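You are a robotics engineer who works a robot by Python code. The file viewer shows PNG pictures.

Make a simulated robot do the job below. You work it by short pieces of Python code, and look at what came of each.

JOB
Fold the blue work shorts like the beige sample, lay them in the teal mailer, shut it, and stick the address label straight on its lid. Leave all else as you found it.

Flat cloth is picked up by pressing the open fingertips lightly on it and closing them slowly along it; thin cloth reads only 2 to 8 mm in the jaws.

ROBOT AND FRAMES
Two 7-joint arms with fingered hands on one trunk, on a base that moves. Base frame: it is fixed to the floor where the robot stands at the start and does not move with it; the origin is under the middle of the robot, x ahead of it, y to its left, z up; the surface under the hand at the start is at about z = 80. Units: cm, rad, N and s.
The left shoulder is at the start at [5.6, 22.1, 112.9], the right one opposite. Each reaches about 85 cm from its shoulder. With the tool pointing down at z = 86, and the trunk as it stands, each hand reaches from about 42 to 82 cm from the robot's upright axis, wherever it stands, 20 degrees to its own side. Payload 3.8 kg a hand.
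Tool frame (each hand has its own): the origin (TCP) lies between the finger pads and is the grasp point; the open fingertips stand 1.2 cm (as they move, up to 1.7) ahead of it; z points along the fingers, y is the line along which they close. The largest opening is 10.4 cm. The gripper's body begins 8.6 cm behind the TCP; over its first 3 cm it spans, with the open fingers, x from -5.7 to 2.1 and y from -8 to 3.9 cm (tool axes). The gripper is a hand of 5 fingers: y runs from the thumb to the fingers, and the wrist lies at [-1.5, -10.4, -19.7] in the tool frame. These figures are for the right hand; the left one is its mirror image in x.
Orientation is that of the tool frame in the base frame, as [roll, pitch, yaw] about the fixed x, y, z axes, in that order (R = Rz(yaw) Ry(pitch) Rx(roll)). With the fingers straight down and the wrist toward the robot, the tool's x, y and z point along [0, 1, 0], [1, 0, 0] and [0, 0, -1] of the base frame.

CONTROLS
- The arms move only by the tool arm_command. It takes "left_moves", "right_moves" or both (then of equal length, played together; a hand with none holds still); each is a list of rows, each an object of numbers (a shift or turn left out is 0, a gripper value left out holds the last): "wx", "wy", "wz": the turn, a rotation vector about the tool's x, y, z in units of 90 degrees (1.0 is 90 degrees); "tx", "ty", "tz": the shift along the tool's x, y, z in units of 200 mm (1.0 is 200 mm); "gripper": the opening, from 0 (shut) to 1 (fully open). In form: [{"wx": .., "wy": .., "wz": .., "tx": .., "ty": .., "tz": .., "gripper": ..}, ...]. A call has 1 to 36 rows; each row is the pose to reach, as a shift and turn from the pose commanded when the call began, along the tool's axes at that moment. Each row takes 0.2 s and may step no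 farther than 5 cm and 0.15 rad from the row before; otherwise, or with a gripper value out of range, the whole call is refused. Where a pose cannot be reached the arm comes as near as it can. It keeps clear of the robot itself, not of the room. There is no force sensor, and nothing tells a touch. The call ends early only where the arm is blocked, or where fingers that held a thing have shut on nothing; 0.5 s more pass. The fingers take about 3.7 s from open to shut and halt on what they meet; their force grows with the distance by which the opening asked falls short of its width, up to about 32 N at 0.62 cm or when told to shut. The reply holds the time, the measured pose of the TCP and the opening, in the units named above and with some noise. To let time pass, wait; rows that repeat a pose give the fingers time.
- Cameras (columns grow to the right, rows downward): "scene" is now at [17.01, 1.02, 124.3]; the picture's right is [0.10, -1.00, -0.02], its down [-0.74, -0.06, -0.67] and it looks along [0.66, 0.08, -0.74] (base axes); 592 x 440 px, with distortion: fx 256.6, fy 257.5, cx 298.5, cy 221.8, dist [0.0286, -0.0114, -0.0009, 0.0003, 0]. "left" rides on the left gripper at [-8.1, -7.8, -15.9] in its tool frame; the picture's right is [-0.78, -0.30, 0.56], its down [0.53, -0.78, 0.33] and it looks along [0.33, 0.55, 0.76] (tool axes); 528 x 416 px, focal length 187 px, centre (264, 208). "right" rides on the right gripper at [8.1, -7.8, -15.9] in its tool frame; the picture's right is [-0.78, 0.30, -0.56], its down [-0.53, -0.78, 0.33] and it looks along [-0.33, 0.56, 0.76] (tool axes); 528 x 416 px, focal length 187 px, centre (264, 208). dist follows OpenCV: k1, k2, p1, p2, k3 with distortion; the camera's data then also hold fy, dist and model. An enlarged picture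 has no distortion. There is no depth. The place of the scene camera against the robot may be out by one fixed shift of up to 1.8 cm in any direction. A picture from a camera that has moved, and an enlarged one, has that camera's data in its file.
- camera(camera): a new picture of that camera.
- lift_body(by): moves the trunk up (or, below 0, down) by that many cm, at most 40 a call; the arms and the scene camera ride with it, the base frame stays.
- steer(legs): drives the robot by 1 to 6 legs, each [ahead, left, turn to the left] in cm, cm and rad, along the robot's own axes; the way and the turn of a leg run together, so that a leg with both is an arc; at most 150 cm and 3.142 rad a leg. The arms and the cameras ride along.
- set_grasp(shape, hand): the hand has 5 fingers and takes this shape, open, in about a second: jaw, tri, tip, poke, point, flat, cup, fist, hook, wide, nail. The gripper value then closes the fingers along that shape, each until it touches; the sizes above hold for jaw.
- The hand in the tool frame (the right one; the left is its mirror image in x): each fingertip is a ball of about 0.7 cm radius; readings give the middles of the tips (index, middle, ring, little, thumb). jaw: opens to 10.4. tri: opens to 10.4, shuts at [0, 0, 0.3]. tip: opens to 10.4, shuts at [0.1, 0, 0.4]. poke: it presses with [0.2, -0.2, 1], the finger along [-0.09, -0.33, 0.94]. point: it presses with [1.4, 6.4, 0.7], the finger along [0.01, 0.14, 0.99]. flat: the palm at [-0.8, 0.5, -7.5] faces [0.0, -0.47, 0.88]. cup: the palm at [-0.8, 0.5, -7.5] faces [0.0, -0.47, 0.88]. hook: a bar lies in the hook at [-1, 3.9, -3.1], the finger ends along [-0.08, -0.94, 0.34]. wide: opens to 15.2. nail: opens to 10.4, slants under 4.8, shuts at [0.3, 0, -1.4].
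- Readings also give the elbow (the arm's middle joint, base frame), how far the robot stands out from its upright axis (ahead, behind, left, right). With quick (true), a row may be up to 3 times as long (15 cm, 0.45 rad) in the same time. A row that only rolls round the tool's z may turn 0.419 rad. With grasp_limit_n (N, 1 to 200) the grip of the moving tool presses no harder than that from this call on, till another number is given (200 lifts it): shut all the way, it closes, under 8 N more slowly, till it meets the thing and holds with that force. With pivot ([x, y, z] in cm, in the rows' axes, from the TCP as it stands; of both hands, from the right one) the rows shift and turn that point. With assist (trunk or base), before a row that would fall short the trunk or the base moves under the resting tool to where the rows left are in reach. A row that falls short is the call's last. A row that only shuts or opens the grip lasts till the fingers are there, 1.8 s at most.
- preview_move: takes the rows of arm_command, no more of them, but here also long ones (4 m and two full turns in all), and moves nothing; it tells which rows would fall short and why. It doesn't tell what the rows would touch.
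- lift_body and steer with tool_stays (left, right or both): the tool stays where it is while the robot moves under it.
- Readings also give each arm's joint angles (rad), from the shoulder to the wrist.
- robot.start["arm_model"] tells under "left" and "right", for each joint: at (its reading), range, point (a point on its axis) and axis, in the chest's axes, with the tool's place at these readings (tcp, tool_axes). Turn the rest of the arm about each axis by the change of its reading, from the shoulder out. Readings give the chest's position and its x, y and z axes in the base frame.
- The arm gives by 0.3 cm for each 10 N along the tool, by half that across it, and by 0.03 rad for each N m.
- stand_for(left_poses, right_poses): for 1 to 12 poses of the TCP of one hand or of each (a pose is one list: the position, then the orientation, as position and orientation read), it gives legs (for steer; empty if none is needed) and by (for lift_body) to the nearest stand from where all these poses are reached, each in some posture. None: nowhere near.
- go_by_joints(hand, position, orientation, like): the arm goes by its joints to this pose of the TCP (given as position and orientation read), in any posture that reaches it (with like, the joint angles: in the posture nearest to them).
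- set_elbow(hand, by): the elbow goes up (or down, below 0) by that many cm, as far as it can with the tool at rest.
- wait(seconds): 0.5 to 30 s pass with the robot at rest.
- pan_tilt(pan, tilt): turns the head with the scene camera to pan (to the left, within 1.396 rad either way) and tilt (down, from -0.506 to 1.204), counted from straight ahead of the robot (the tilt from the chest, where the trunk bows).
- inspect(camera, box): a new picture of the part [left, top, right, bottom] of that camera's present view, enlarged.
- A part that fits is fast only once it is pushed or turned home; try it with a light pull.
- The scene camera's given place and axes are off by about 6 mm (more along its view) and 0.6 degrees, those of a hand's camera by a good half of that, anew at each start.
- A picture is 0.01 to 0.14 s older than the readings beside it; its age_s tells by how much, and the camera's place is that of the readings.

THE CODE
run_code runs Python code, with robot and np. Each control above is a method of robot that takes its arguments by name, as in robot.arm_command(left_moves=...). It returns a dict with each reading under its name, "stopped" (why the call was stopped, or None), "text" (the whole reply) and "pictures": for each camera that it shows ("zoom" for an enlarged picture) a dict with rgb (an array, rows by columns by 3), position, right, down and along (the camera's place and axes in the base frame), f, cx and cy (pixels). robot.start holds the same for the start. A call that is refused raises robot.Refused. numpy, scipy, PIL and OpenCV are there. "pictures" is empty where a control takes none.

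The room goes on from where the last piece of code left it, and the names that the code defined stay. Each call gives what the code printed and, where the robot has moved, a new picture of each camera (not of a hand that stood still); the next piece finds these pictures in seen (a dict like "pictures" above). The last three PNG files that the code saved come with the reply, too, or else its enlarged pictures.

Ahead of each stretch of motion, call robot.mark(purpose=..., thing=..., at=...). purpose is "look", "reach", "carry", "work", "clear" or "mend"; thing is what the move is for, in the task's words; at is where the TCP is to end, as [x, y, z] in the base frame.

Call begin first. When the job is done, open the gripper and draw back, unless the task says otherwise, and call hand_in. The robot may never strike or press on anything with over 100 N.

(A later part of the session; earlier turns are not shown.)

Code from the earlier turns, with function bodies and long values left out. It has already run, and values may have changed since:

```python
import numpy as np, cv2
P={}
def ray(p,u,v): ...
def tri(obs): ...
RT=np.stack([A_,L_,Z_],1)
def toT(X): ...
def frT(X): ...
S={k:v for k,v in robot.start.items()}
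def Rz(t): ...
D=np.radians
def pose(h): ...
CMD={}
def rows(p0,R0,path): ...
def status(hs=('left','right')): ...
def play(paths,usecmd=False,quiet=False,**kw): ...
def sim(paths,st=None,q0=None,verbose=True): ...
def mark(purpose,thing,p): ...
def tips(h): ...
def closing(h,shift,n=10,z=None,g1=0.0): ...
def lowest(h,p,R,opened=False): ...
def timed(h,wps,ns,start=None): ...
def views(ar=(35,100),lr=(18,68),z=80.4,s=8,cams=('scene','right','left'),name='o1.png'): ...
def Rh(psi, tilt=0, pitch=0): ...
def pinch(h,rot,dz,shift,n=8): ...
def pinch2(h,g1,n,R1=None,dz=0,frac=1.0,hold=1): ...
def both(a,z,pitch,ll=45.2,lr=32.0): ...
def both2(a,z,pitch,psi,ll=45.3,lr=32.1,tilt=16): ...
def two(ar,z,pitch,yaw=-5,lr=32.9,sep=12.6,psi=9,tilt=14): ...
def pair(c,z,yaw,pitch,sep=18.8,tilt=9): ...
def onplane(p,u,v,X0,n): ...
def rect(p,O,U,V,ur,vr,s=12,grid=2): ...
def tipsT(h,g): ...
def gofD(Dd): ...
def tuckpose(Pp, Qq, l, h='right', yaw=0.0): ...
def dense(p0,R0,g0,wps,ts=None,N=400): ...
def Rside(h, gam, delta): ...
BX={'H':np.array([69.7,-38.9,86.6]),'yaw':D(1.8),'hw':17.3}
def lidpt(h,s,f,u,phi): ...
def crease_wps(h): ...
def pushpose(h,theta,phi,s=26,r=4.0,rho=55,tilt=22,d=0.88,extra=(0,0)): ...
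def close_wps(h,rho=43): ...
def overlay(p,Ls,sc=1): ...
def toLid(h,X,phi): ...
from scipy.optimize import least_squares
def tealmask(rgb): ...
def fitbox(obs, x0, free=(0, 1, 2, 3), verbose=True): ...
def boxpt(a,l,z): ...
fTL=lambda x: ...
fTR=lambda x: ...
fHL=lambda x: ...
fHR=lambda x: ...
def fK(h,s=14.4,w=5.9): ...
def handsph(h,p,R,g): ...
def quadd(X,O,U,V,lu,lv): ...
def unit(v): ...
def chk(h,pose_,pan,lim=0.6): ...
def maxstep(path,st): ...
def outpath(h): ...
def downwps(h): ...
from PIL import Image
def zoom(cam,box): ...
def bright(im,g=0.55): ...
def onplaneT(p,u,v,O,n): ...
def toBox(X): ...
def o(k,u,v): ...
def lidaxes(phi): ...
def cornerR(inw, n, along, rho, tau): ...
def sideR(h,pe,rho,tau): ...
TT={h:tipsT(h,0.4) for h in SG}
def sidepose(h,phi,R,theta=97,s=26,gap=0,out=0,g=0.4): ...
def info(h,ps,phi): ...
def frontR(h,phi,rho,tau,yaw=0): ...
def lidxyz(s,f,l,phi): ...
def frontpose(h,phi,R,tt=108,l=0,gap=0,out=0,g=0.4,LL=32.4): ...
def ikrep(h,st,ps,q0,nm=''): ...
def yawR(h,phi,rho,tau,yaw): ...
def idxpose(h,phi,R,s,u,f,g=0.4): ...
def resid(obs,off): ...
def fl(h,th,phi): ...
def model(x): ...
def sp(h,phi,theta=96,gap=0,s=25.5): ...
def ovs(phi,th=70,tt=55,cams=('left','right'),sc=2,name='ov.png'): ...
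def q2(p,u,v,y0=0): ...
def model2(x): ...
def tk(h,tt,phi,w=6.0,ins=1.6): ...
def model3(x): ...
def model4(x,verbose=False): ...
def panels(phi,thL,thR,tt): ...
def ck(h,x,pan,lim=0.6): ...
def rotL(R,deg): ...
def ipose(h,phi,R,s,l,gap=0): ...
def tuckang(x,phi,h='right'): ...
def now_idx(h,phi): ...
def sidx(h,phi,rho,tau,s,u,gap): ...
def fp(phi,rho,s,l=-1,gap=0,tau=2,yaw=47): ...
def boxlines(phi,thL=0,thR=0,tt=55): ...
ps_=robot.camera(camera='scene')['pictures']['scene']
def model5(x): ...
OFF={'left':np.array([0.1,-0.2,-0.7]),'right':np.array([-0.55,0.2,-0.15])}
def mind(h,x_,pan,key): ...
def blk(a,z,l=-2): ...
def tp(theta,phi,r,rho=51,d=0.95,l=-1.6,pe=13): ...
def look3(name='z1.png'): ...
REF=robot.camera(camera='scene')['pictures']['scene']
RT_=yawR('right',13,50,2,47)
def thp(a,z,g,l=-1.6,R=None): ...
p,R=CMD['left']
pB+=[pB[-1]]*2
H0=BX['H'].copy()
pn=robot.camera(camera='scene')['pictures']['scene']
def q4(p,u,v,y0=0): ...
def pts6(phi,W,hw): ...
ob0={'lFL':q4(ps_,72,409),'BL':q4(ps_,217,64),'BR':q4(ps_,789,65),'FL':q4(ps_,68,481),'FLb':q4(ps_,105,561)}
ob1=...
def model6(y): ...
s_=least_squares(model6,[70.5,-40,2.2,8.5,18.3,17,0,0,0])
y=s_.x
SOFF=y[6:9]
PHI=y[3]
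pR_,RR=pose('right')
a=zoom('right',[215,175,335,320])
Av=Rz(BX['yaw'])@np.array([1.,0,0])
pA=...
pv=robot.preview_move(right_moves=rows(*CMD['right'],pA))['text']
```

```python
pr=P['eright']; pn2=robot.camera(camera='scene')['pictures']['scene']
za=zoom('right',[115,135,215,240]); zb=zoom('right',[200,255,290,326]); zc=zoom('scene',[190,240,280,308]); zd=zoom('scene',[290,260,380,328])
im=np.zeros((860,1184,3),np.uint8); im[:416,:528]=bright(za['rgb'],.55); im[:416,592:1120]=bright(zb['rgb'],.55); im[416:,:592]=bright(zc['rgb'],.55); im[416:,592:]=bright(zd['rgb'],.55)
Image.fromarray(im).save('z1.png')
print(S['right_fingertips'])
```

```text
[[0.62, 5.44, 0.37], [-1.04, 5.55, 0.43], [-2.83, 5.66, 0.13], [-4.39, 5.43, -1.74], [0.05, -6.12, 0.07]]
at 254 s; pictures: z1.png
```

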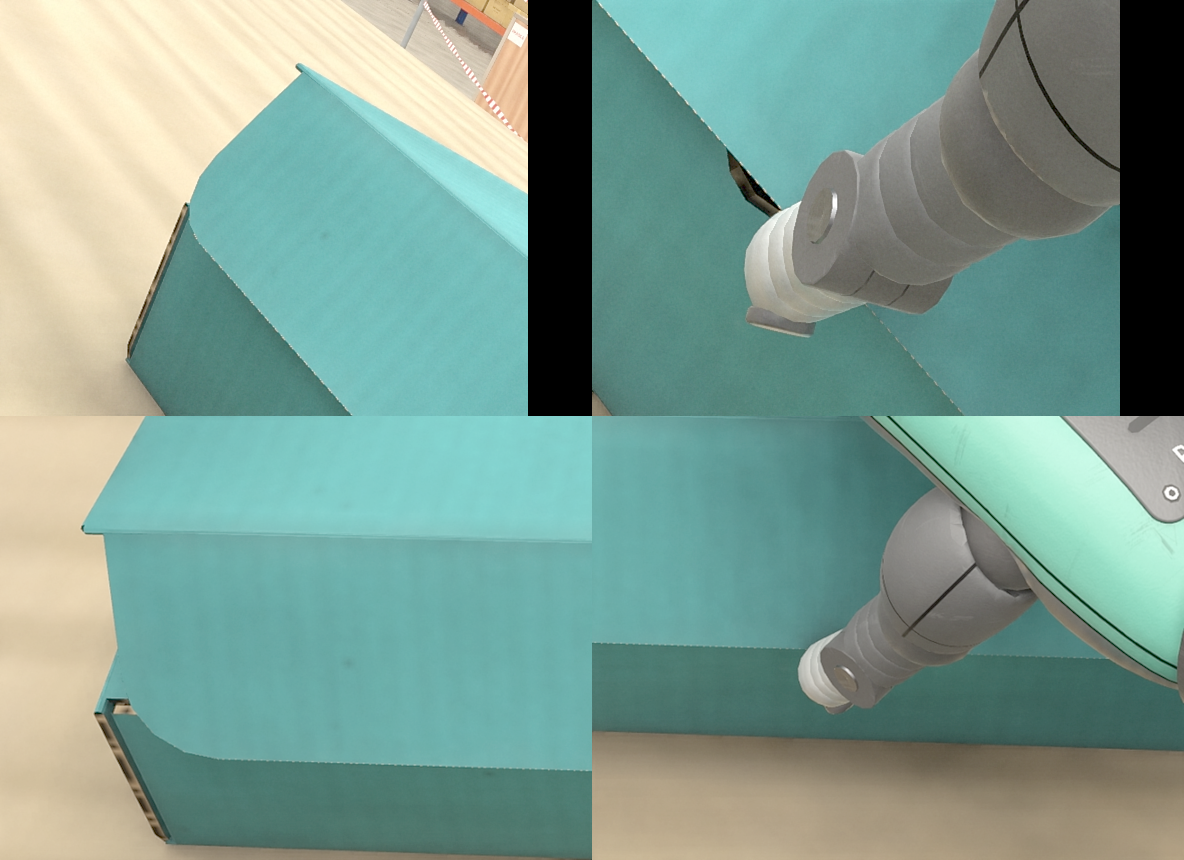

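```python
def shifted(p,of):
    q=dict(p); q['position']=np.array(p['position'])-frT(of); return q
zas=shifted(za,np.array([-0.5,0.51,0.08])); zcs=shifted(zc,SOFF)
T_={}
for k,u,v in(('lFL',(298,66),(83,111)),('edge',(197,237),(217,343)),('FL',(186,205),(96,297)),('FLb',(127,360),(168,427)),('spot',(323,236),(348,247))):
    X,e=tri([(zas,*u),(zcs,*v)]); T_[k]=toBox(toT(X)); print(k,np.round(T_[k],2),e)
d=T_['lFL']-T_['FL']; print('phi',np.degrees(np.arcsin(d[2]/32.4)),'edge-FL',T_['edge']-T_['FL'],'tuck vec',T_['edge']-T_['lFL'])
pR_,RR=pose('right')
for k,t in zip(('index','middle','ring','little','thumb'),S['right_fingertips']): print(k,np.round(toBox(pR_+RR@np.array(t)-OFF['right']),2))
# the edge beside the thumb, from both cameras: each gives a plane through the edge
def edgeline(o1,o2,l):
    A=[];b=[]
    for p,pts in(o1,o2):
        (o_,d1),(_,d2)=ray(p,*pts[0]),ray(p,*pts[1]); nn=np.cross(d1,d2)@RT; A.append(nn); b.append(nn@(np.array(o_)@RT))
    Lv=lidaxes(0)[2]; A.append(Lv); b.append(Lv@boxpt(0,l,0)); return toBox(np.linalg.solve(A,b))
print('edge at thumb',edgeline((shifted(zb,np.array([-0.5,0.51,0.08])),[(5,3),(368,413)]),(shifted(zd,SOFF),[(2,227),(510,242)]),-2))
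X,e=tri([(shifted(zb,np.array([-0.5,0.51,0.08])),205,268),(shifted(zd,SOFF),238,258)]); print('thumb',toBox(toT(X)),e)
```

```text
lFL [-31.31  18.11   6.04] [0.26, 0.26]
edge [-34.33  15.22   0.5 ] [0.3, 0.3]
FL [-32.38  19.32  -0.61] [0.29, 0.29]
FLb [-32.36  19.14  -7.66] [0.29, 0.29]
spot [-33.08  11.61   3.01] [0.27, 0.27]
phi 11.843953512953723 edge-FL [-1.95800039 -4.10015054  1.11      ] tuck vec [-3.02647288 -2.88176368 -5.54      ]
index [-28.17   3.23   8.37]
middle [-26.99   2.08   8.18]
ring [-25.86   0.65   8.24]
little [-25.76  -1.56   9.3 ]
thumb [-35.16  -2.45   1.09]
edge at thumb [-35.49015696  -2.           1.69584128]
thumb [-35.6771135   -2.09680057   1.21      ] [0.24, 0.24]
at 254 s; pictures: none, as the robot has not moved
```

```python
pA=timed('right',[thp(-34.1,89.3,0.93,-2.2),thp(-35.6,88.9,0.85,-2.1),thp(-37.0,89.4,0.68,-2.0),thp(-36.6,90.8,0.5,-1.8),thp(-36.0,91.3,0.4,-1.6)],[3,2,3,3,3])
for x_ in pA: print(np.round(x_[0],1),round(x_[2],2),ck('right',x_,panels(13.7,90,90,64),0.6))
pv=robot.preview_move(right_moves=rows(*CMD['right'],pA))['text']; print(pv[:60])
if pv.startswith('every'):
    mark('reach','teal mailer tuck flap, its face',pA[-1][0])
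    play({'right':pA},usecmd=True); print(S['right_fingertips'])
    b=robot.camera(camera='scene')['pictures']['scene']['rgb']
    Image.fromarray(np.vstack([cv2.resize(i[160:320,190:450],None,fx=4,fy=4,interpolation=cv2.INTER_CUBIC) for i in(pn2['rgb'],b)])).save('z2.png')
    ovs(13.7,90,64,cams=('right',),sc=3)
```

```text
[ 38.9 -40.7  92.4] 0.93 [('tuck', 'thumb1', -0.85)]
[ 39.1 -40.7  92.8] 0.93 [('tuck', 'thumb1', -1.0)]
[ 39.1 -40.7  92.9] 0.93 [('tuck', 'thumb1', -1.04)]
[ 38.4 -40.7  92.6] 0.89 [('tuck', 'thumb0', -0.73)]
[ 37.3 -40.8  92.3] 0.85 [('lid', 'index0', 0.5), ('tuck', 'thumb0', -0.09)]
[ 36.5 -40.9  92.2] 0.79 [('lid', 'index0', 0.05), ('tuck', 'thumb0', 0.3)]
[ 35.8 -41.   92.2] 0.74 [('lid', 'index0', -0.37), ('tuck', 'index0', -0.37)]
[ 35.4 -41.1  92.2] 0.68 [('lid', 'middle0', -0.63), ('tuck', 'middle0', -0.27)]
[ 35.3 -41.2  92.4] 0.62 [('lid', 'middle0', -0.71), ('tuck', 'middle0', -0.55)]
[ 35.2 -41.3  92.8] 0.56 [('lid', 'middle0', -0.61), ('tuck', 'middle0', -0.61)]
[ 35.2 -41.3  93. ] 0.5 [('lid', 'middle0', -0.51), ('tuck', 'middle0', -0.51)]
[ 35.2 -41.4  93.1] 0.47 [('lid', 'middle0', -0.48), ('tuck', 'middle0', -0.48)]
[ 35.3 -41.4  93.2] 0.43 [('lid', 'middle0', -0.51), ('tuck', 'middle0', -0.51)]
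[ 35.5 -41.4  93.2] 0.4 [('lid', 'middle0', -0.59), ('tuck', 'middle0', -0.59)]
every row is in reach
right fingertips at the last pose, as 
right [ 35.36 -41.36  93.21] w=4.08 err=[-0.12  0.01  0.03] rot=[ 0.006 -0.001  0.001] q [0.443, 0.836, -0.792, 2.456, 0.295, -0.599, 0.648]
[[0.68, 2.78, 0.39], [-1.1, 2.77, 0.34], [-2.7, 2.95, -0.05], [-4.25, 3.15, -1.17], [-0.1, -2.82, 0.31]]
at 257 s; pictures: scene, right, z2.png, ov.png
```

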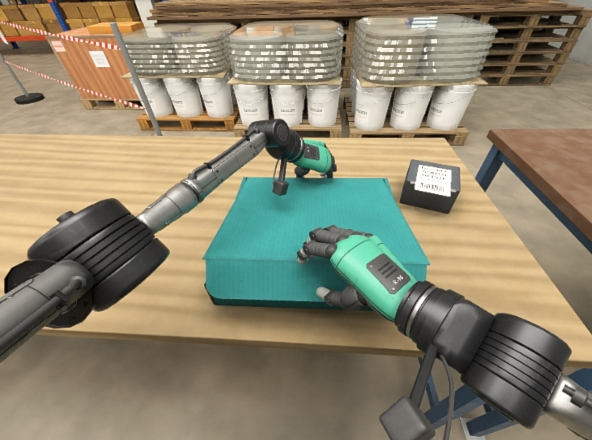

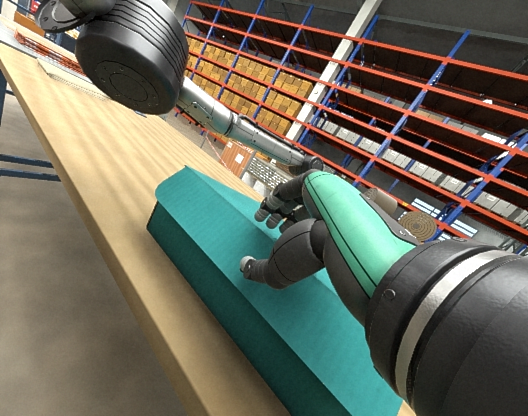

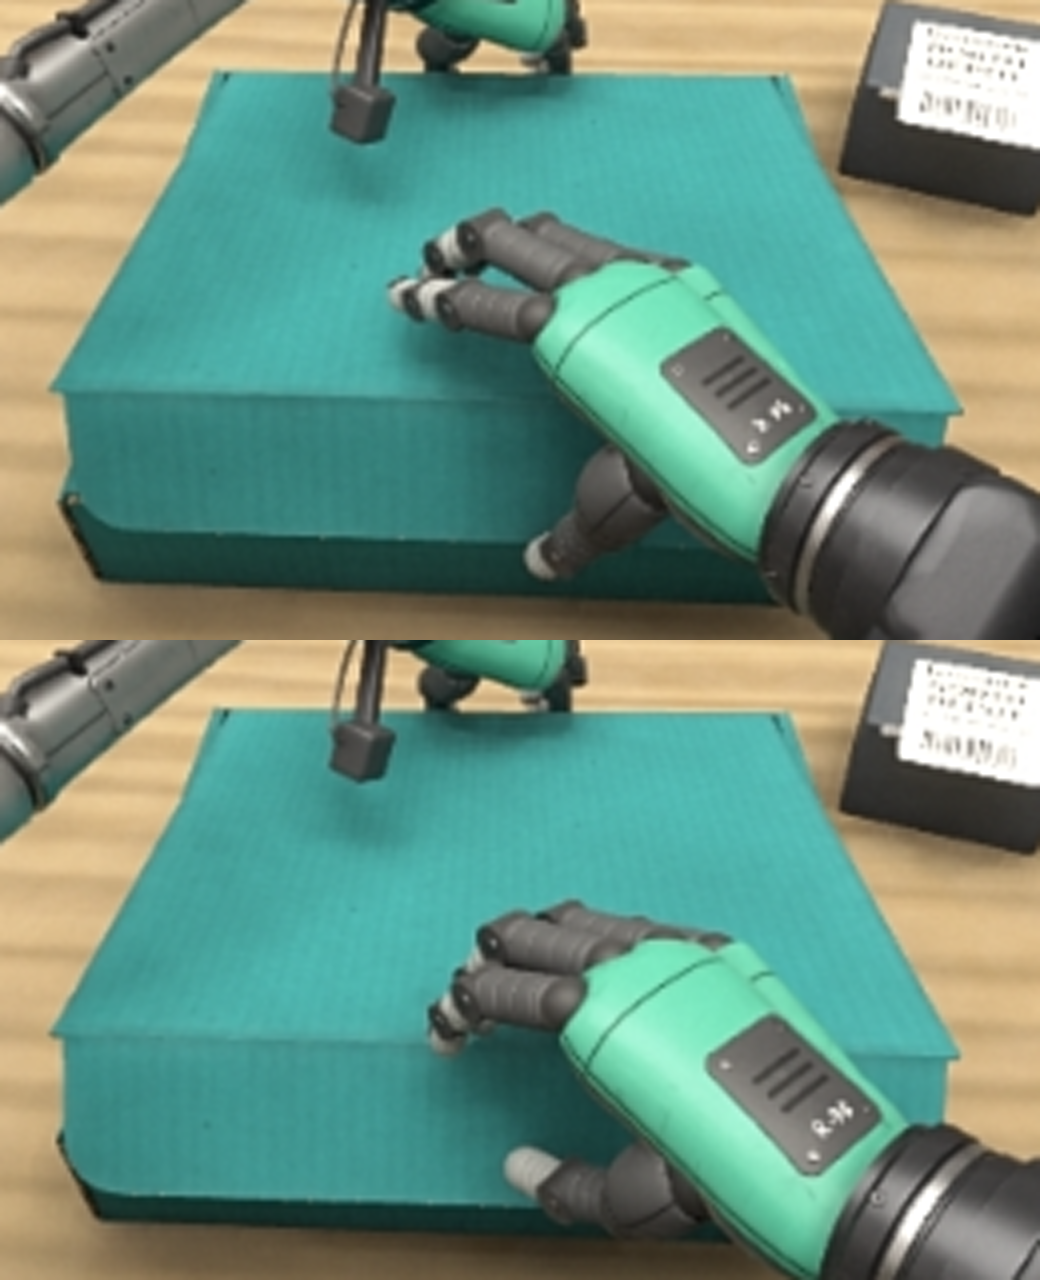

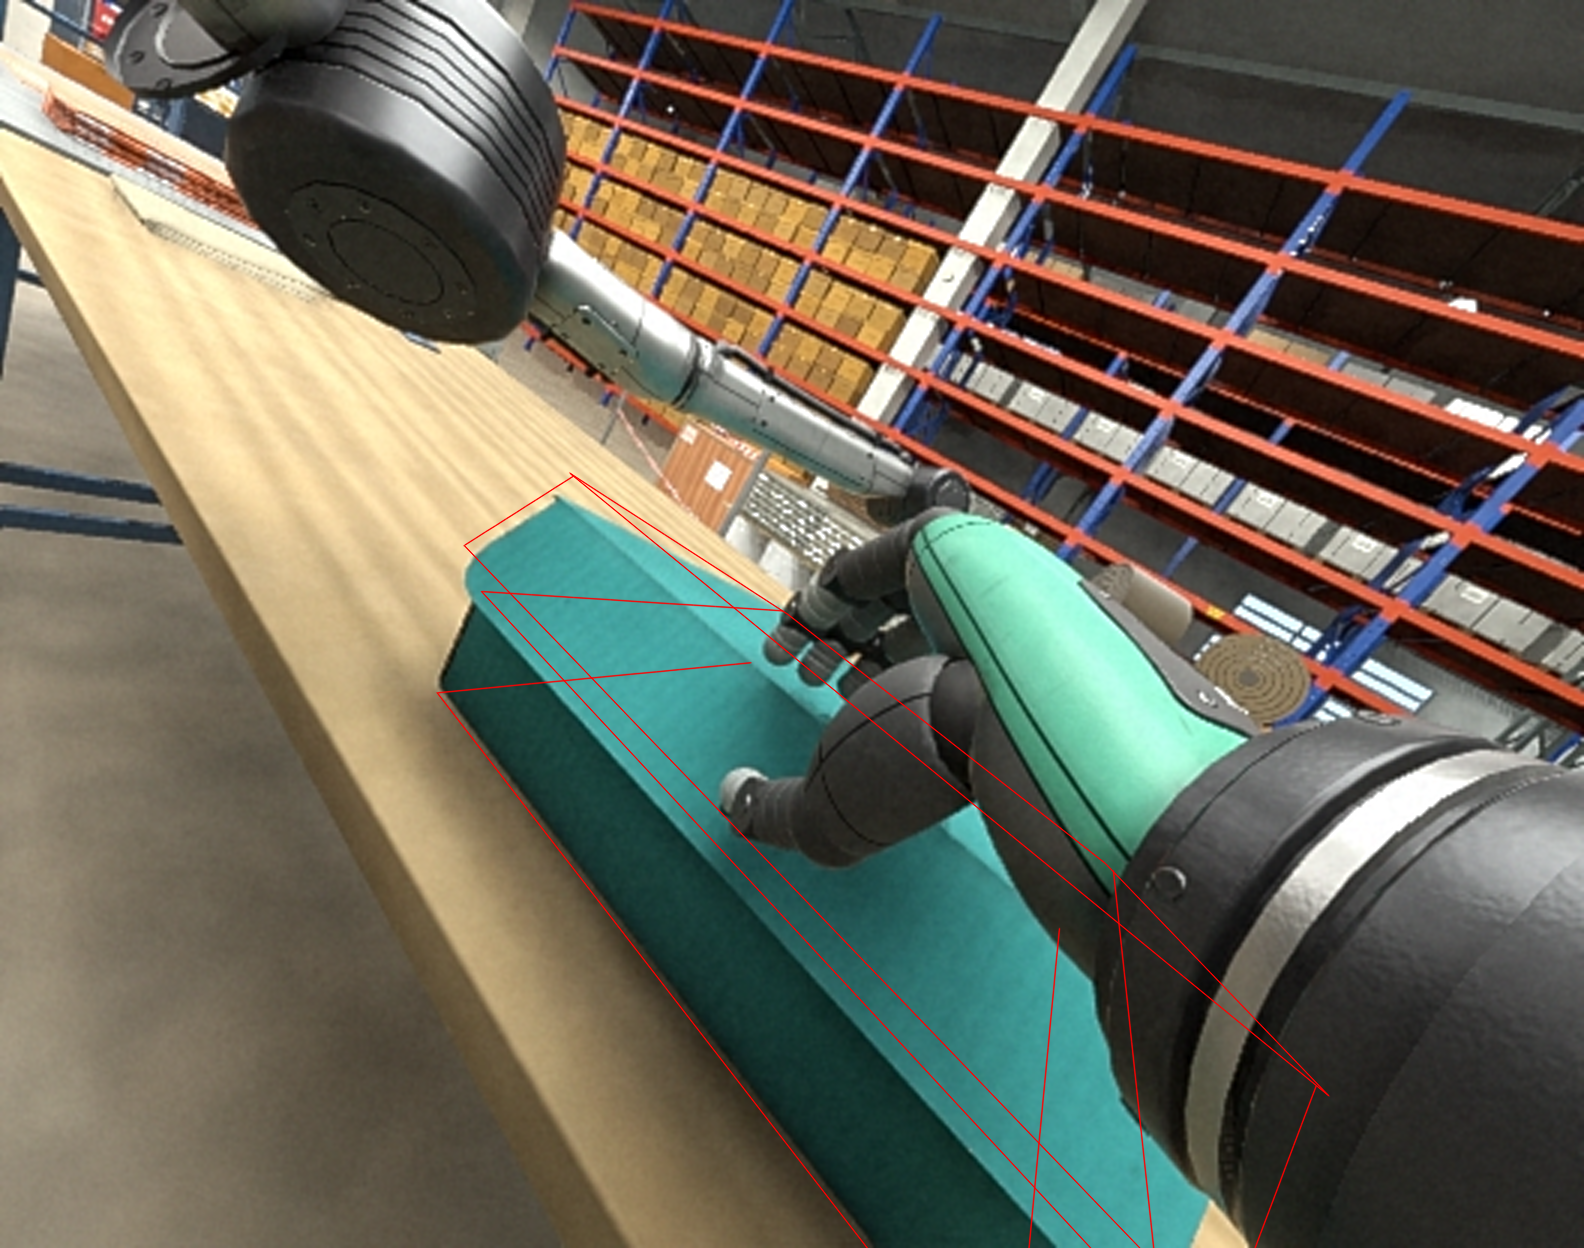

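```python
g_=0.52
wp_=[thp(-36.3,90.1,g_),thp(-35.0,89.7,g_),thp(-33.3,89.7,g_),thp(-32.5,91.1,g_)]
pA=timed('right',wp_,[4,2,3,3])
def lidinfo(x_,phi): 
    T=tipsT('right',x_[2]); return {k:np.round(toLid('right',x_[0]-OFF['right']+x_[1]@v,phi)[[0,2]],1).tolist() for k,v in T.items()}
for i,x_ in enumerate(pA): print(np.round(x_[0],1),round(x_[2],2),lidinfo(x_,11.4 if i<9 else 11.4+(i-8)*0.7))
print(robot.preview_move(right_moves=rows(*CMD['right'],pA))['text'][:160])
```

```text
[ 35.5 -41.3  93. ] 0.43 {'index': [33.6, -1.3], 'middle': [32.5, -1.3], 'ring': [31.6, -1.6], 'thumb': [36.2, 3.1]}
[ 35.5 -41.2  92.8] 0.46 {'index': [33.5, -1.2], 'middle': [32.4, -1.2], 'ring': [31.4, -1.5], 'thumb': [36.2, 3.4]}
[ 35.5 -41.1  92.6] 0.49 {'index': [33.4, -1.1], 'middle': [32.2, -1.2], 'ring': [31.3, -1.5], 'thumb': [36.2, 3.7]}
[ 35.6 -41.1  92.4] 0.52 {'index': [33.2, -1.0], 'middle': [32.1, -1.1], 'ring': [31.1, -1.4], 'thumb': [36.2, 4.0]}
[ 36.1 -41.1  92.1] 0.52 {'index': [32.7, -0.9], 'middle': [31.5, -0.9], 'ring': [30.6, -1.2], 'thumb': [35.7, 4.2]}
[ 36.9 -41.1  92. ] 0.52 {'index': [31.9, -0.9], 'middle': [30.7, -0.9], 'ring': [29.8, -1.3], 'thumb': [34.9, 4.2]}
[ 37.5 -41.   92. ] 0.52 {'index': [31.2, -1.0], 'middle': [30.1, -1.1], 'ring': [29.2, -1.4], 'thumb': [34.2, 4.0]}
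[ 38.1 -41.   92. ] 0.52 {'index': [30.6, -1.2], 'middle': [29.5, -1.2], 'ring': [28.6, -1.5], 'thumb': [33.6, 3.9]}
[ 38.6 -41.   92. ] 0.52 {'index': [30.2, -1.2], 'middle': [29.1, -1.3], 'ring': [28.1, -1.6], 'thumb': [33.2, 3.8]}
[ 38.9 -41.   92.2] 0.52 {'index': [29.9, -1.2], 'middle': [28.8, -1.2], 'ring': [27.8, -1.5], 'thumb': [32.9, 4.0]}
[ 39.2 -41.   92.7] 0.52 {'index': [29.8, -1.4], 'middle': [28.6, -1.4], 'ring': [27.7, -1.8], 'thumb': [32.6, 3.8]}
[ 39.4 -41.   93.4] 0.52 {'index': [29.8, -1.7], 'middle': [28.6, -1.8], 'ring': [27.7, -2.1], 'thumb': [32.6, 3.5]}
every row is in reach
right fingertips at the last pose, as now bent (base frame): [[52.2, -21.3, 95.1], [53.8, -22.1, 94.8], [55.2, -22.9, 95.0], [56.5, -24.2,
at 257 s; pictures: scene
```

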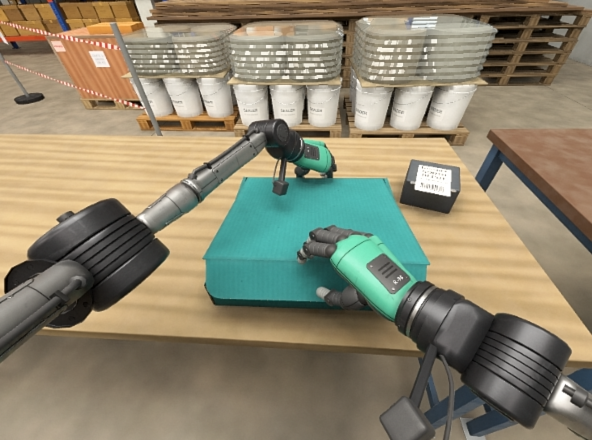

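```python
g_=0.58
pA=timed('right',[thp(-36.4,90.2,g_),thp(-35.0,89.7,g_),thp(-33.3,89.7,g_),thp(-32.5,91.1,g_)],[4,2,3,3])
ok=all(max(v[1] for k,v in lidinfo(x_,11.4).items() if k!='thumb')<-1.15 for x_ in pA); print(ok)
if ok:
    mark('work','teal mailer tuck flap',pA[-1][0])
    play({'right':pA},usecmd=True); print(S['right_fingertips']); status(['left'])
def quad():
    za=zoom('right',[115,135,215,240]); zb=zoom('right',[195,235,295,314]); zc=zoom('scene',[190,240,280,308]); zd=zoom('scene',[290,255,380,323])
    im=np.zeros((860,1184,3),np.uint8); im[:416,:528]=bright(za['rgb'],.55); im[:416,592:1120]=bright(zb['rgb'],.55); im[416:,:592]=bright(zc['rgb'],.55); im[416:,592:]=bright(zd['rgb'],.55)
    Image.fromarray(im).save('z1.png'); return za,zb,zc,zd
za,zb,zc,zd=quad()
```

```text
True
right [ 39.3  -40.82  93.59] w=5.97 err=[-0.24  0.03  0.01] rot=[ 0.007  0.006 -0.002] q [0.583, 0.771, -0.831, 2.328, 0.4, -0.595, 0.602]
[[0.58, 3.73, 0.43], [-1.15, 3.66, 0.4], [-2.79, 3.68, 0.0], [-4.25, 3.99, -1.23], [-0.03, -3.83, 0.31]]
left [ 72.18 -39.45  85.38] w=4.12 err=[-0.05 -0.03  0.16] rot=[-0.     0.002  0.001] q [1.312, 0.211, -0.915, 0.764, 1.14, -0.826, -1.265]
at 260 s; pictures: scene, right, z1.png
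```

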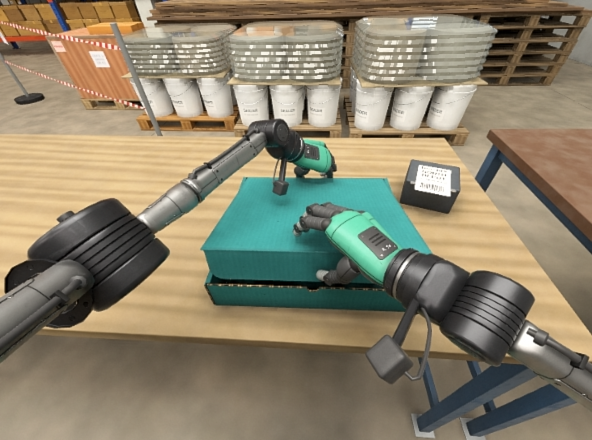

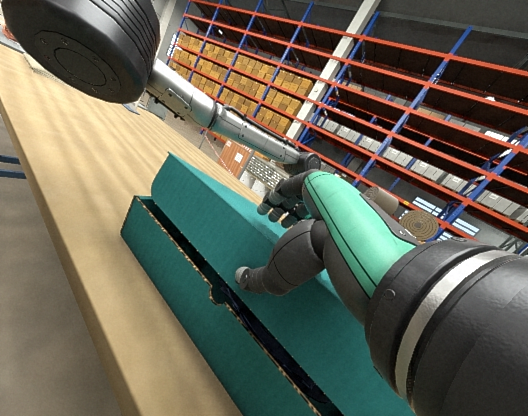

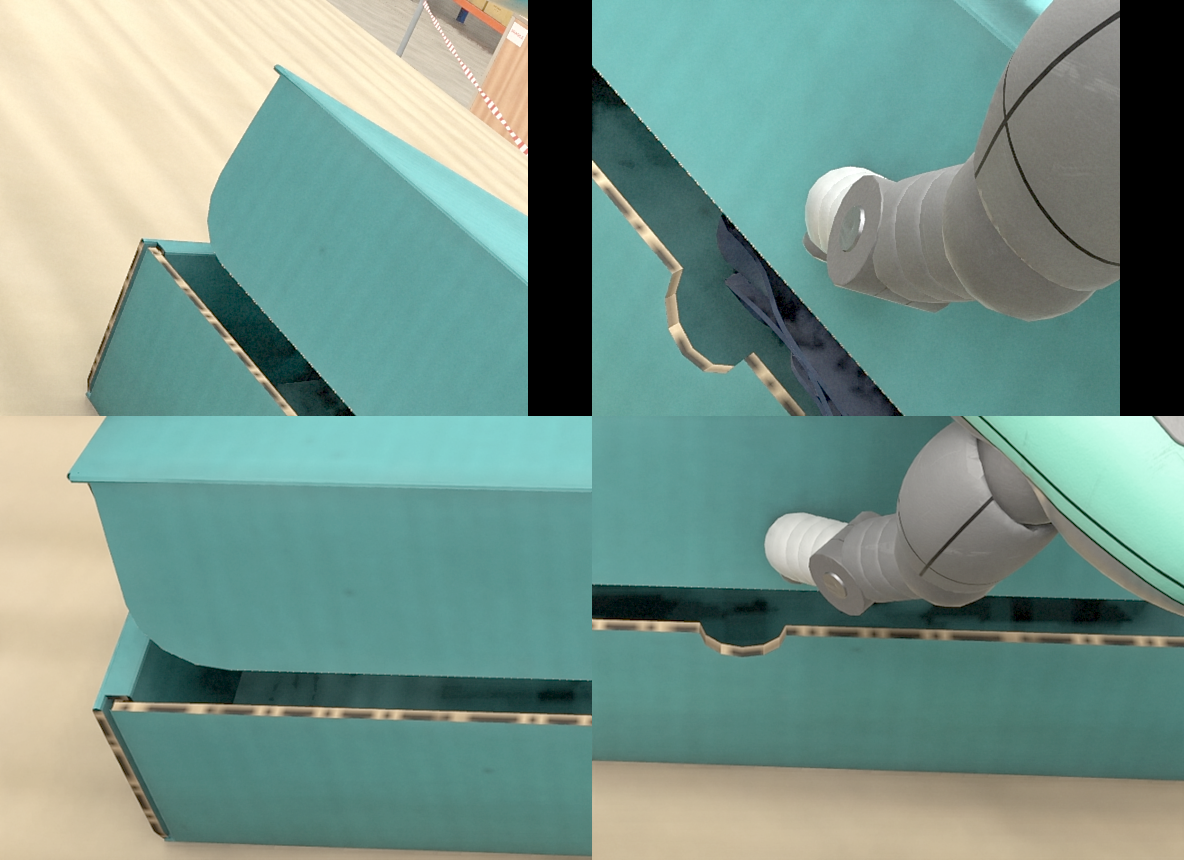

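```python
RO=np.array([-0.5,0.51,0.08])
def meas(items,za,zc):
    zas=shifted(za,RO); zcs=shifted(zc,SOFF); T_={}
    for k,u,v in items:
        X,e=tri([(zas,*u),(zcs,*v)]); T_[k]=toBox(toT(X)); print(k,np.round(T_[k],2),e)
    return T_
T_=meas((('lFL',(277,68),(69,476-416)),('edge',(229,272),(236,670-416)),('FL',(142,239),(95,710-416)),('FLb',(87,396),(165,839-416)),('spot',(321,249),(349,592-416)),('wall',(155,251),(118,707-416))),za,zc)
d=T_['lFL']-T_['FL']; print('phi',np.degrees(np.arcsin(d[2]/32.4)),'edge-FL',T_['edge']-T_['FL'],'tuck vec',T_['edge']-T_['lFL'],T_['spot']-T_['lFL'])
T2=meas((('notchL',(679-592,270),(703-592,626-416)),('notchR',(751-592,357),(786-592,630-416)),('thumb',(848-592,208),(797-592,546-416))),zb,zd)
pR_,RR=pose('right')
for k,t in zip(('index','middle','ring','little','thumb'),S['right_fingertips']): print(k,np.round(toBox(pR_+RR@np.array(t)-OFF['right']),2))
```

```text
lFL [-30.95  18.17   7.45] [0.28, 0.28]
edge [-31.87  15.24   0.81] [0.37, 0.37]
FL [-32.42  19.35  -0.53] [0.29, 0.29]
FLb [-32.19  19.39  -7.95] [0.28, 0.28]
spot [-31.86  11.64   4.17] [0.26, 0.26]
wall [-32.19  18.81  -0.7 ] [0.31, 0.31]
phi 14.258453751460172 edge-FL [ 0.55271012 -4.10587525  1.34      ] tuck vec [-0.92693072 -2.9267387  -6.64      ] [-0.91120543 -6.52838454 -3.28      ]
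notchL [-32.85   1.12   0.06] [0.24, 0.24]
notchR [-32.93  -1.08   0.1 ] [0.27, 0.27]
thumb [-33.25  -1.2    4.24] [0.22, 0.22]
index [-28.36   2.28   8.98]
middle [-27.28   0.95   8.72]
ring [-26.36  -0.46   8.82]
little [-25.71  -2.03   9.75]
thumb [-32.77  -1.57   4.15]
at 260 s; pictures: none, as the robot has not moved
```

```python
pA=timed('right',[thp(-31.95,91.0,g_),thp(-31.95,89.8,g_),thp(-32.05,88.4,g_)],[2,2,3])
print(robot.preview_move(right_moves=rows(*CMD['right'],pA))['text'][:30])
mark('work','teal mailer tuck flap, into the box',pA[-1][0])
play({'right':pA},usecmd=True); print(S['right_fingertips'])
za,zb,zc,zd=quad()
```

```text
every row is in reach
right fi
right [ 39.71 -40.85  91.11] w=5.85 err=[-0.29 -0.01  0.23] rot=[ 0.008  0.003 -0.001] q [0.539, 0.764, -0.846, 2.278, 0.365, -0.525, 0.583]
[[0.58, 3.73, 0.43], [-1.15, 3.66, 0.4], [-2.79, 3.68, 0.0], [-4.25, 3.99, -1.23], [0.01, -3.75, 0.35]]
at 262 s; pictures: scene, right, z1.png
```

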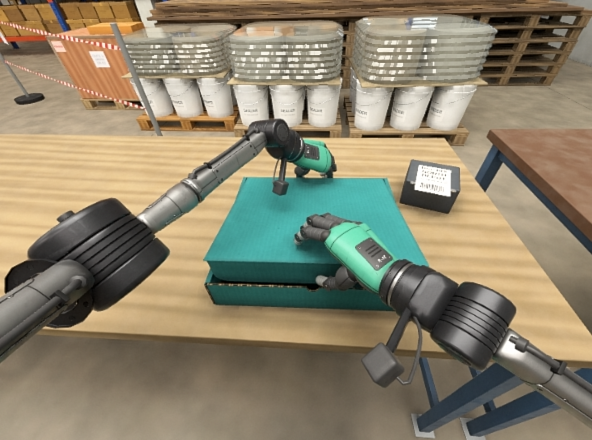

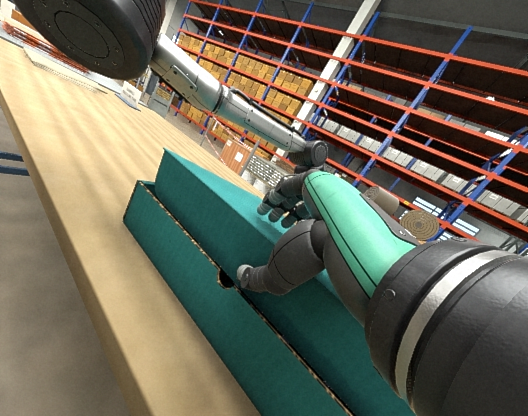

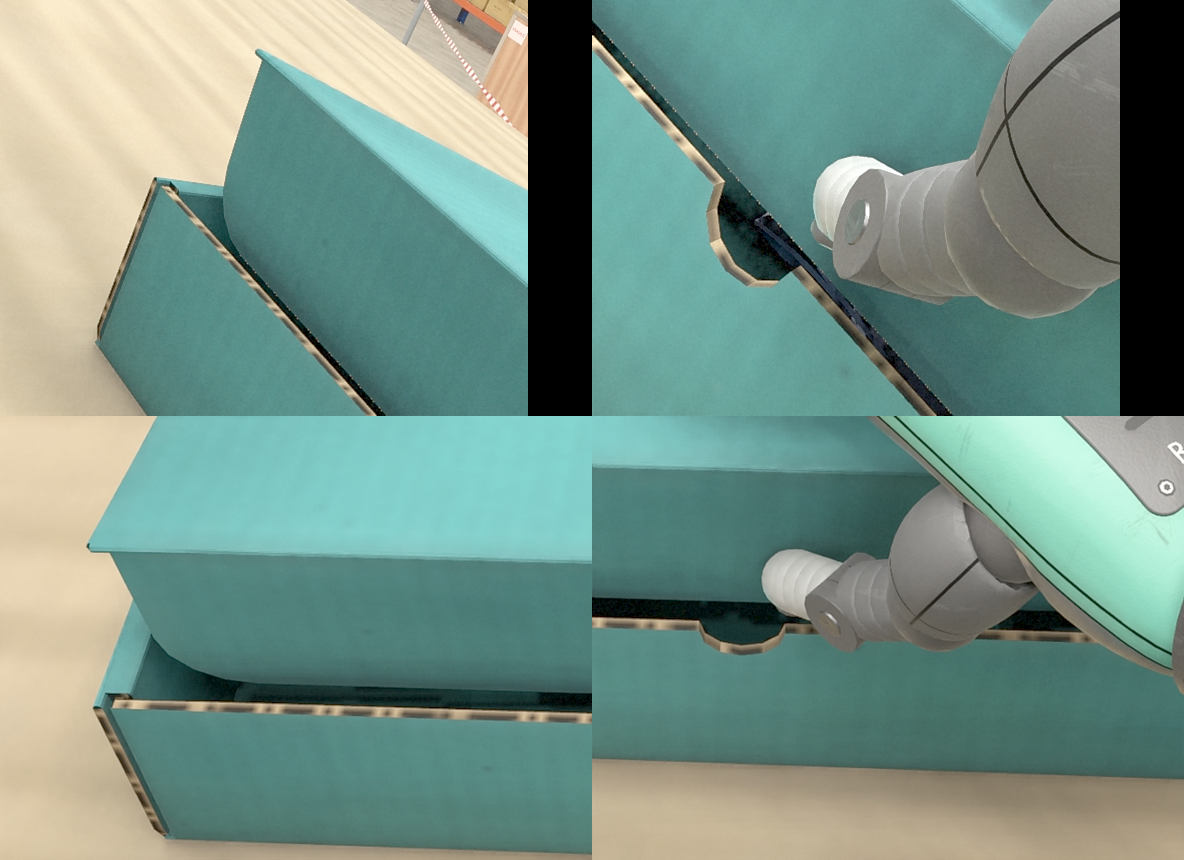

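```python
T_=meas((('lFL',(258,51),(89,546-416)),('FL',(156,179),(95,708-416)),('FLb',(96,343),(166,837-416)),('spot',(325,242),(365,632-416))),za,zc)
d=T_['lFL']-T_['FL']; PHI=np.degrees(np.arcsin(d[2]/32.4)); v=T_['spot']-T_['lFL']; print('phi',PHI,'spot vec',v,'angle',np.degrees(np.arctan2(v[0],-v[2])))
pR_,RR=pose('right')
for k,t in zip(('index','middle','ring','little','thumb'),S['right_fingertips']): print(k,np.round(toBox(pR_+RR@np.array(t)-OFF['right']),2),np.round(toLid('right',pR_+RR@np.array(t)-OFF['right'],PHI),2))
```

```text
lFL [-31.48  18.09   5.39] [0.28, 0.28]
FL [-32.36  19.34  -0.51] [0.31, 0.31]
FLb [-32.28  19.26  -7.68] [0.28, 0.28]
spot [-31.47  11.67   1.94] [0.3, 0.3]
phi 10.492030883124501 spot vec [ 0.01188231 -6.42251188 -3.45      ] angle 0.19733436014922198
index [-27.97   2.23   6.51] [ 28.68 -19.83  -1.31]
middle [-26.88   0.9    6.26] [ 27.57 -18.5   -1.26]
ring [-25.96  -0.5    6.35] [ 26.68 -17.1   -1.52]
little [-25.31  -2.07   7.28] [ 26.22 -15.53  -2.55]
thumb [-32.31  -1.53   1.69] [ 32.08 -16.07   4.22]
at 262 s; pictures: none, as the robot has not moved
```

```python
def thr(a,z,rho,pe): return thp(a,z,g_,R=yawR('right',pe,rho,1,47))
def fing(phi,rho,s,l=2.2):
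    R=yawR('right',phi,rho,1,47); return (lidxyz(s,-0.78,l,phi)+OFF['right']-R@tipsT('right',g_)['index'],R,g_)
wp_=[thr(-32.05,88.15,41,11),thr(-32.2,88.25,31,8.5),fing(5,19,28.7),fing(0.8,12,29.0)]
pA=timed('right',wp_,[2,2,3,4])
for x_ in pA:
    T=tipsT('right',g_); b={k:toBox(x_[0]-OFF['right']+x_[1]@v) for k,v in T.items()}
    ph=min(np.degrees(np.arctan2(b[k][2]-0.78,-b[k][0])) for k in('index','middle','ring'))
    print(np.round(x_[0],1),'phi<=',round(ph,1),'thumb',np.round(b['thumb'],1),[c for c in ck('right',x_,panels(ph,90,90,95),0.4) if c[0]=='front'])
print(robot.preview_move(right_moves=rows(*CMD['right'],pA))['text'][:30])
```

```text
[ 40.1 -40.7  90.5] phi<= 10.2 thumb [-32.   -1.6   1.3] []
[ 40.2 -40.6  90.3] phi<= 9.3 thumb [-32.   -1.6   1.2] []
[ 40.2 -40.4  90.1] phi<= 8.4 thumb [-32.1  -1.6   1.3] []
[ 40.1 -40.3  89.9] phi<= 7.6 thumb [-32.2  -1.6   1.3] []
[ 39.9 -40.6  89.8] phi<= 6.8 thumb [-32.5  -2.    1.4] []
[ 39.3 -41.2  89.6] phi<= 5.9 thumb [-33.1  -2.7   1.4] []
[ 39.  -41.5  89.4] phi<= 5.0 thumb [-33.5  -3.1   1.4] []
[ 38.8 -41.6  89.1] phi<= 4.2 thumb [-33.7  -3.2   1.1] []
[ 38.6 -41.6  88.7] phi<= 3.2 thumb [-33.8  -3.2   0.8] []
[ 38.5 -41.6  88.2] phi<= 2.1 thumb [-33.9  -3.2   0.3] [('front', 'thumb0', 0.32)]
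[ 38.5 -41.6  87.6] phi<= 0.8 thumb [-34.   -3.3  -0.2] [('front', 'thumb0', 0.24)]
every row is in reach
right fi
at 262 s; pictures: scene
```

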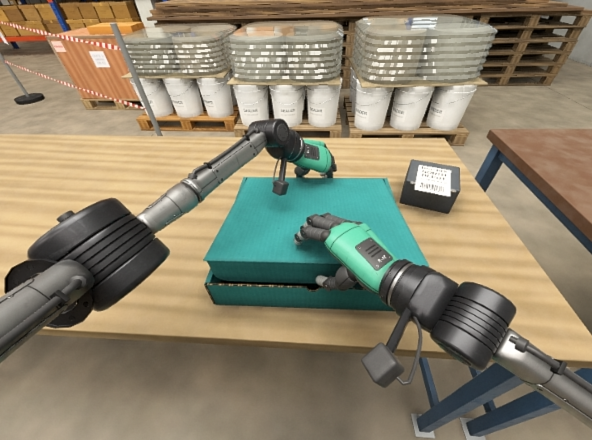

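```python
wp_=[thr(-32.05,88.15,41,11),thr(-32.2,88.25,31,8.5),fing(5,18,28.9),fing(0.8,9,29.3)]
pA=timed('right',wp_,[2,2,3,4])
mark('work','teal mailer lid, press it shut',pA[-1][0])
play({'right':pA},usecmd=True); print(S['right_fingertips'])
zc=zoom('scene',[190,250,280,318]); zd=zoom('scene',[360,250,450,318]); za=zoom('right',[100,90,300,250])
im=np.zeros((860,1184,3),np.uint8); im[:416,:528]=bright(za['rgb'],.6); im[416:,:592]=bright(zc['rgb'],.55); im[416:,592:]=bright(zd['rgb'],.55)
Image.fromarray(im).save('z1.png')
```

```text
right [ 38.12 -41.67  87.88] w=5.89 err=[-0.08 -0.05  0.09] rot=[ 0.001 -0.004 -0.001] q [0.97, 0.644, -1.065, 2.199, 0.719, -1.175, 0.464]
[[0.65, 3.79, 0.4], [-1.04, 3.74, 0.26], [-2.79, 3.68, 0.0], [-4.2, 3.96, -1.23], [0.01, -3.75, 0.35]]
at 265 s; pictures: scene, right, z1.png
```

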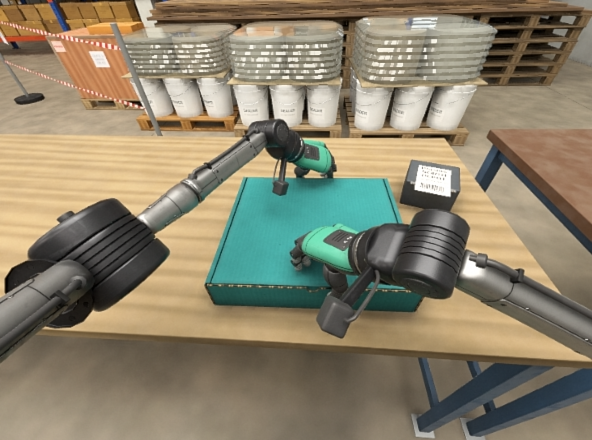

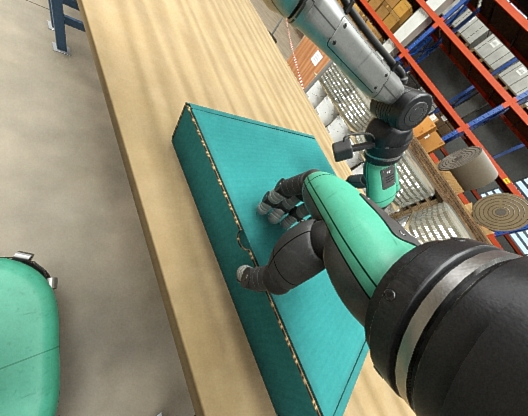

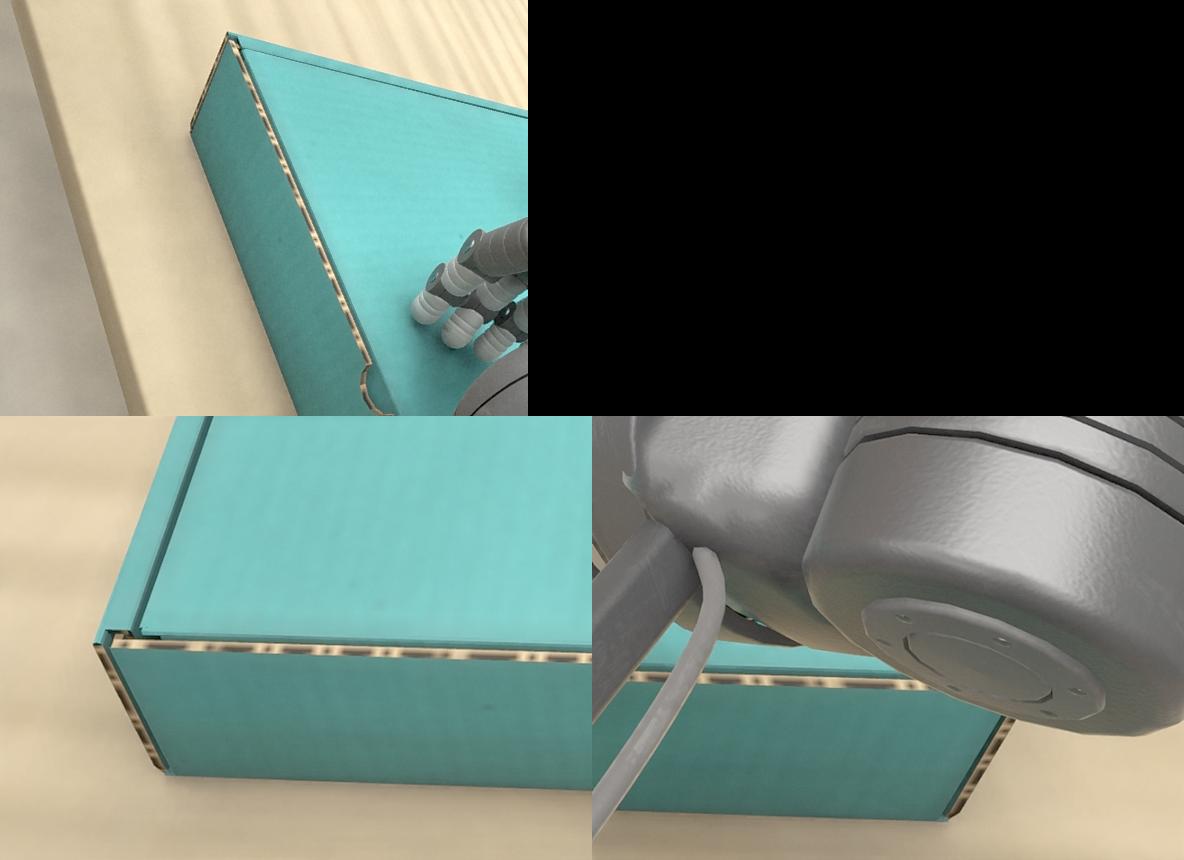

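```python
p,R=CMD['right']
play({'right':[(p-[0,0,0.18],R,g_),(p-[0,0,0.35],R,g_)]},usecmd=True); print(S['right_fingertips'])
zc2=zoom('scene',[190,250,280,318])
Image.fromarray(np.hstack([bright(zc['rgb'],.55),bright(zc2['rgb'],.55)])).save('z1.png')
# label, from the stored pictures
lr2=P['lab_r2']; ls2=P['lab_s2']; lr1=P['lab_r']
print(toT(lr2['position']),toT(lr1['position']),toT(ls2['position']))
Image.fromarray(np.hstack([lr1['rgb'],lr2['rgb']])).save('lab.png')
```

```text
right [ 38.11 -41.63  87.66] w=6.1 err=[-0.09 -0.01  0.22] rot=[ 0.003 -0.006  0.001] q [0.963, 0.646, -1.066, 2.197, 0.712, -1.166, 0.463]
[[0.65, 3.79, 0.4], [-1.11, 3.94, 0.38], [-2.79, 3.68, 0.0], [-4.27, 4.04, -1.22], [-0.06, -3.78, 0.29]]
[ 47.48 -75.05 119.01] [ 48.07 -79.44 109.82] [ 12.77 -40.93 125.16]
at 266 s; pictures: scene, z1.png, lab.png
```

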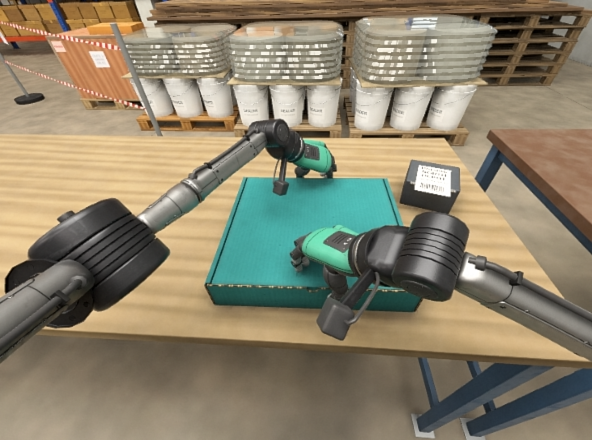

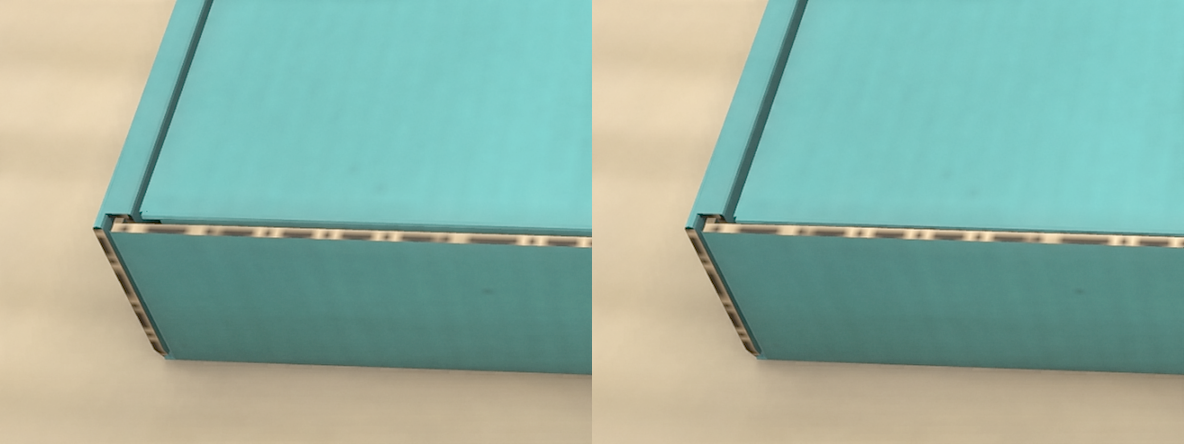

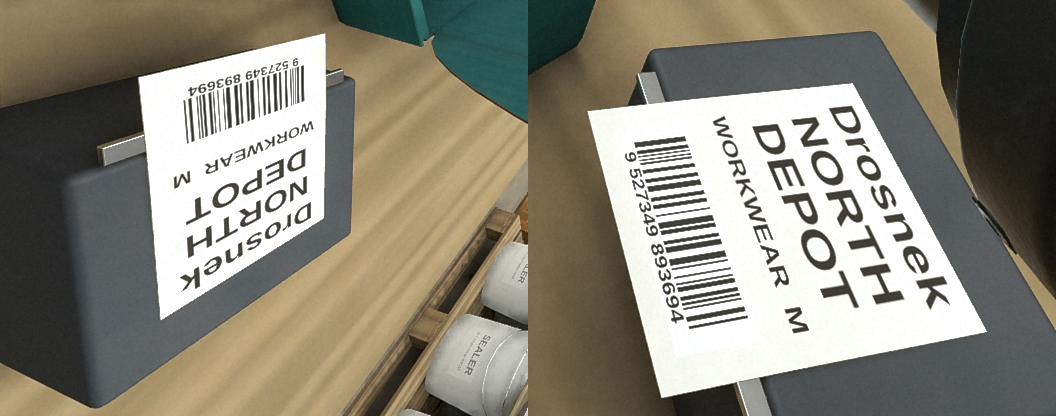

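```python
ls3=zoom('scene',[390,152,474,215]); P['lab_s3']=ls3; Image.fromarray(bright(ls3['rgb'],.7)).resize((1184,888)).save('z1.png')
LB={}
for k,a,b in(('NL',(325,34),(60,111)),('NR',(139,76),(133,398)),('FL',(324,220),(326,83)),('FR',(161,320),(459,332)),('barL',(343,70),(108,72)),('dFL',(353,82),(122,50)),('dBL',(351,233),(348,33))):
    X,e=tri([(lr1,*a),(lr2,*b)]); LB[k]=toT(X); print(k,np.round(LB[k],2),e)
for k,a,b,c in(('NL',(325,34),(60,111),(177,234)),('NR',(139,76),(133,398),(386,277)),('FR',(161,320),(459,332),(390,122))):
    X,e=tri([(lr1,*a),(lr2,*b),(shifted(ls2,SOFF),*c)]); print(k,np.round(toT(X),2),e)
print([round(float(np.linalg.norm(LB[a]-LB[b])),2) for a,b in(('NL','NR'),('FL','FR'),('NL','FL'),('NR','FR'))])
```

```text
NL [ 65.48 -62.98  85.9 ] [0.1, 0.1]
NR [ 62.59 -70.61  86.17] [0.06, 0.06]
FL [ 76.76 -67.07  86.11] [0.12, 0.12]
FR [ 73.86 -74.59  86.25] [0.08, 0.08]
barL [ 68.42 -62.54  85.67] [0.14, 0.14]
dFL [ 69.83 -61.99  85.39] [0.19, 0.19]
dBL [ 79.79 -65.98  86.01] [0.08, 0.08]
NL [ 64.25 -64.03  87.98] [0.34, 0.31, 0.14]
NR [ 61.57 -71.1   88.16] [0.26, 0.25, 0.09]
FR [ 72.05 -74.8   88.33] [0.35, 0.24, 0.2]
[8.16, 8.06, 12.0, 11.95]
at 266 s; pictures: z1.png
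```

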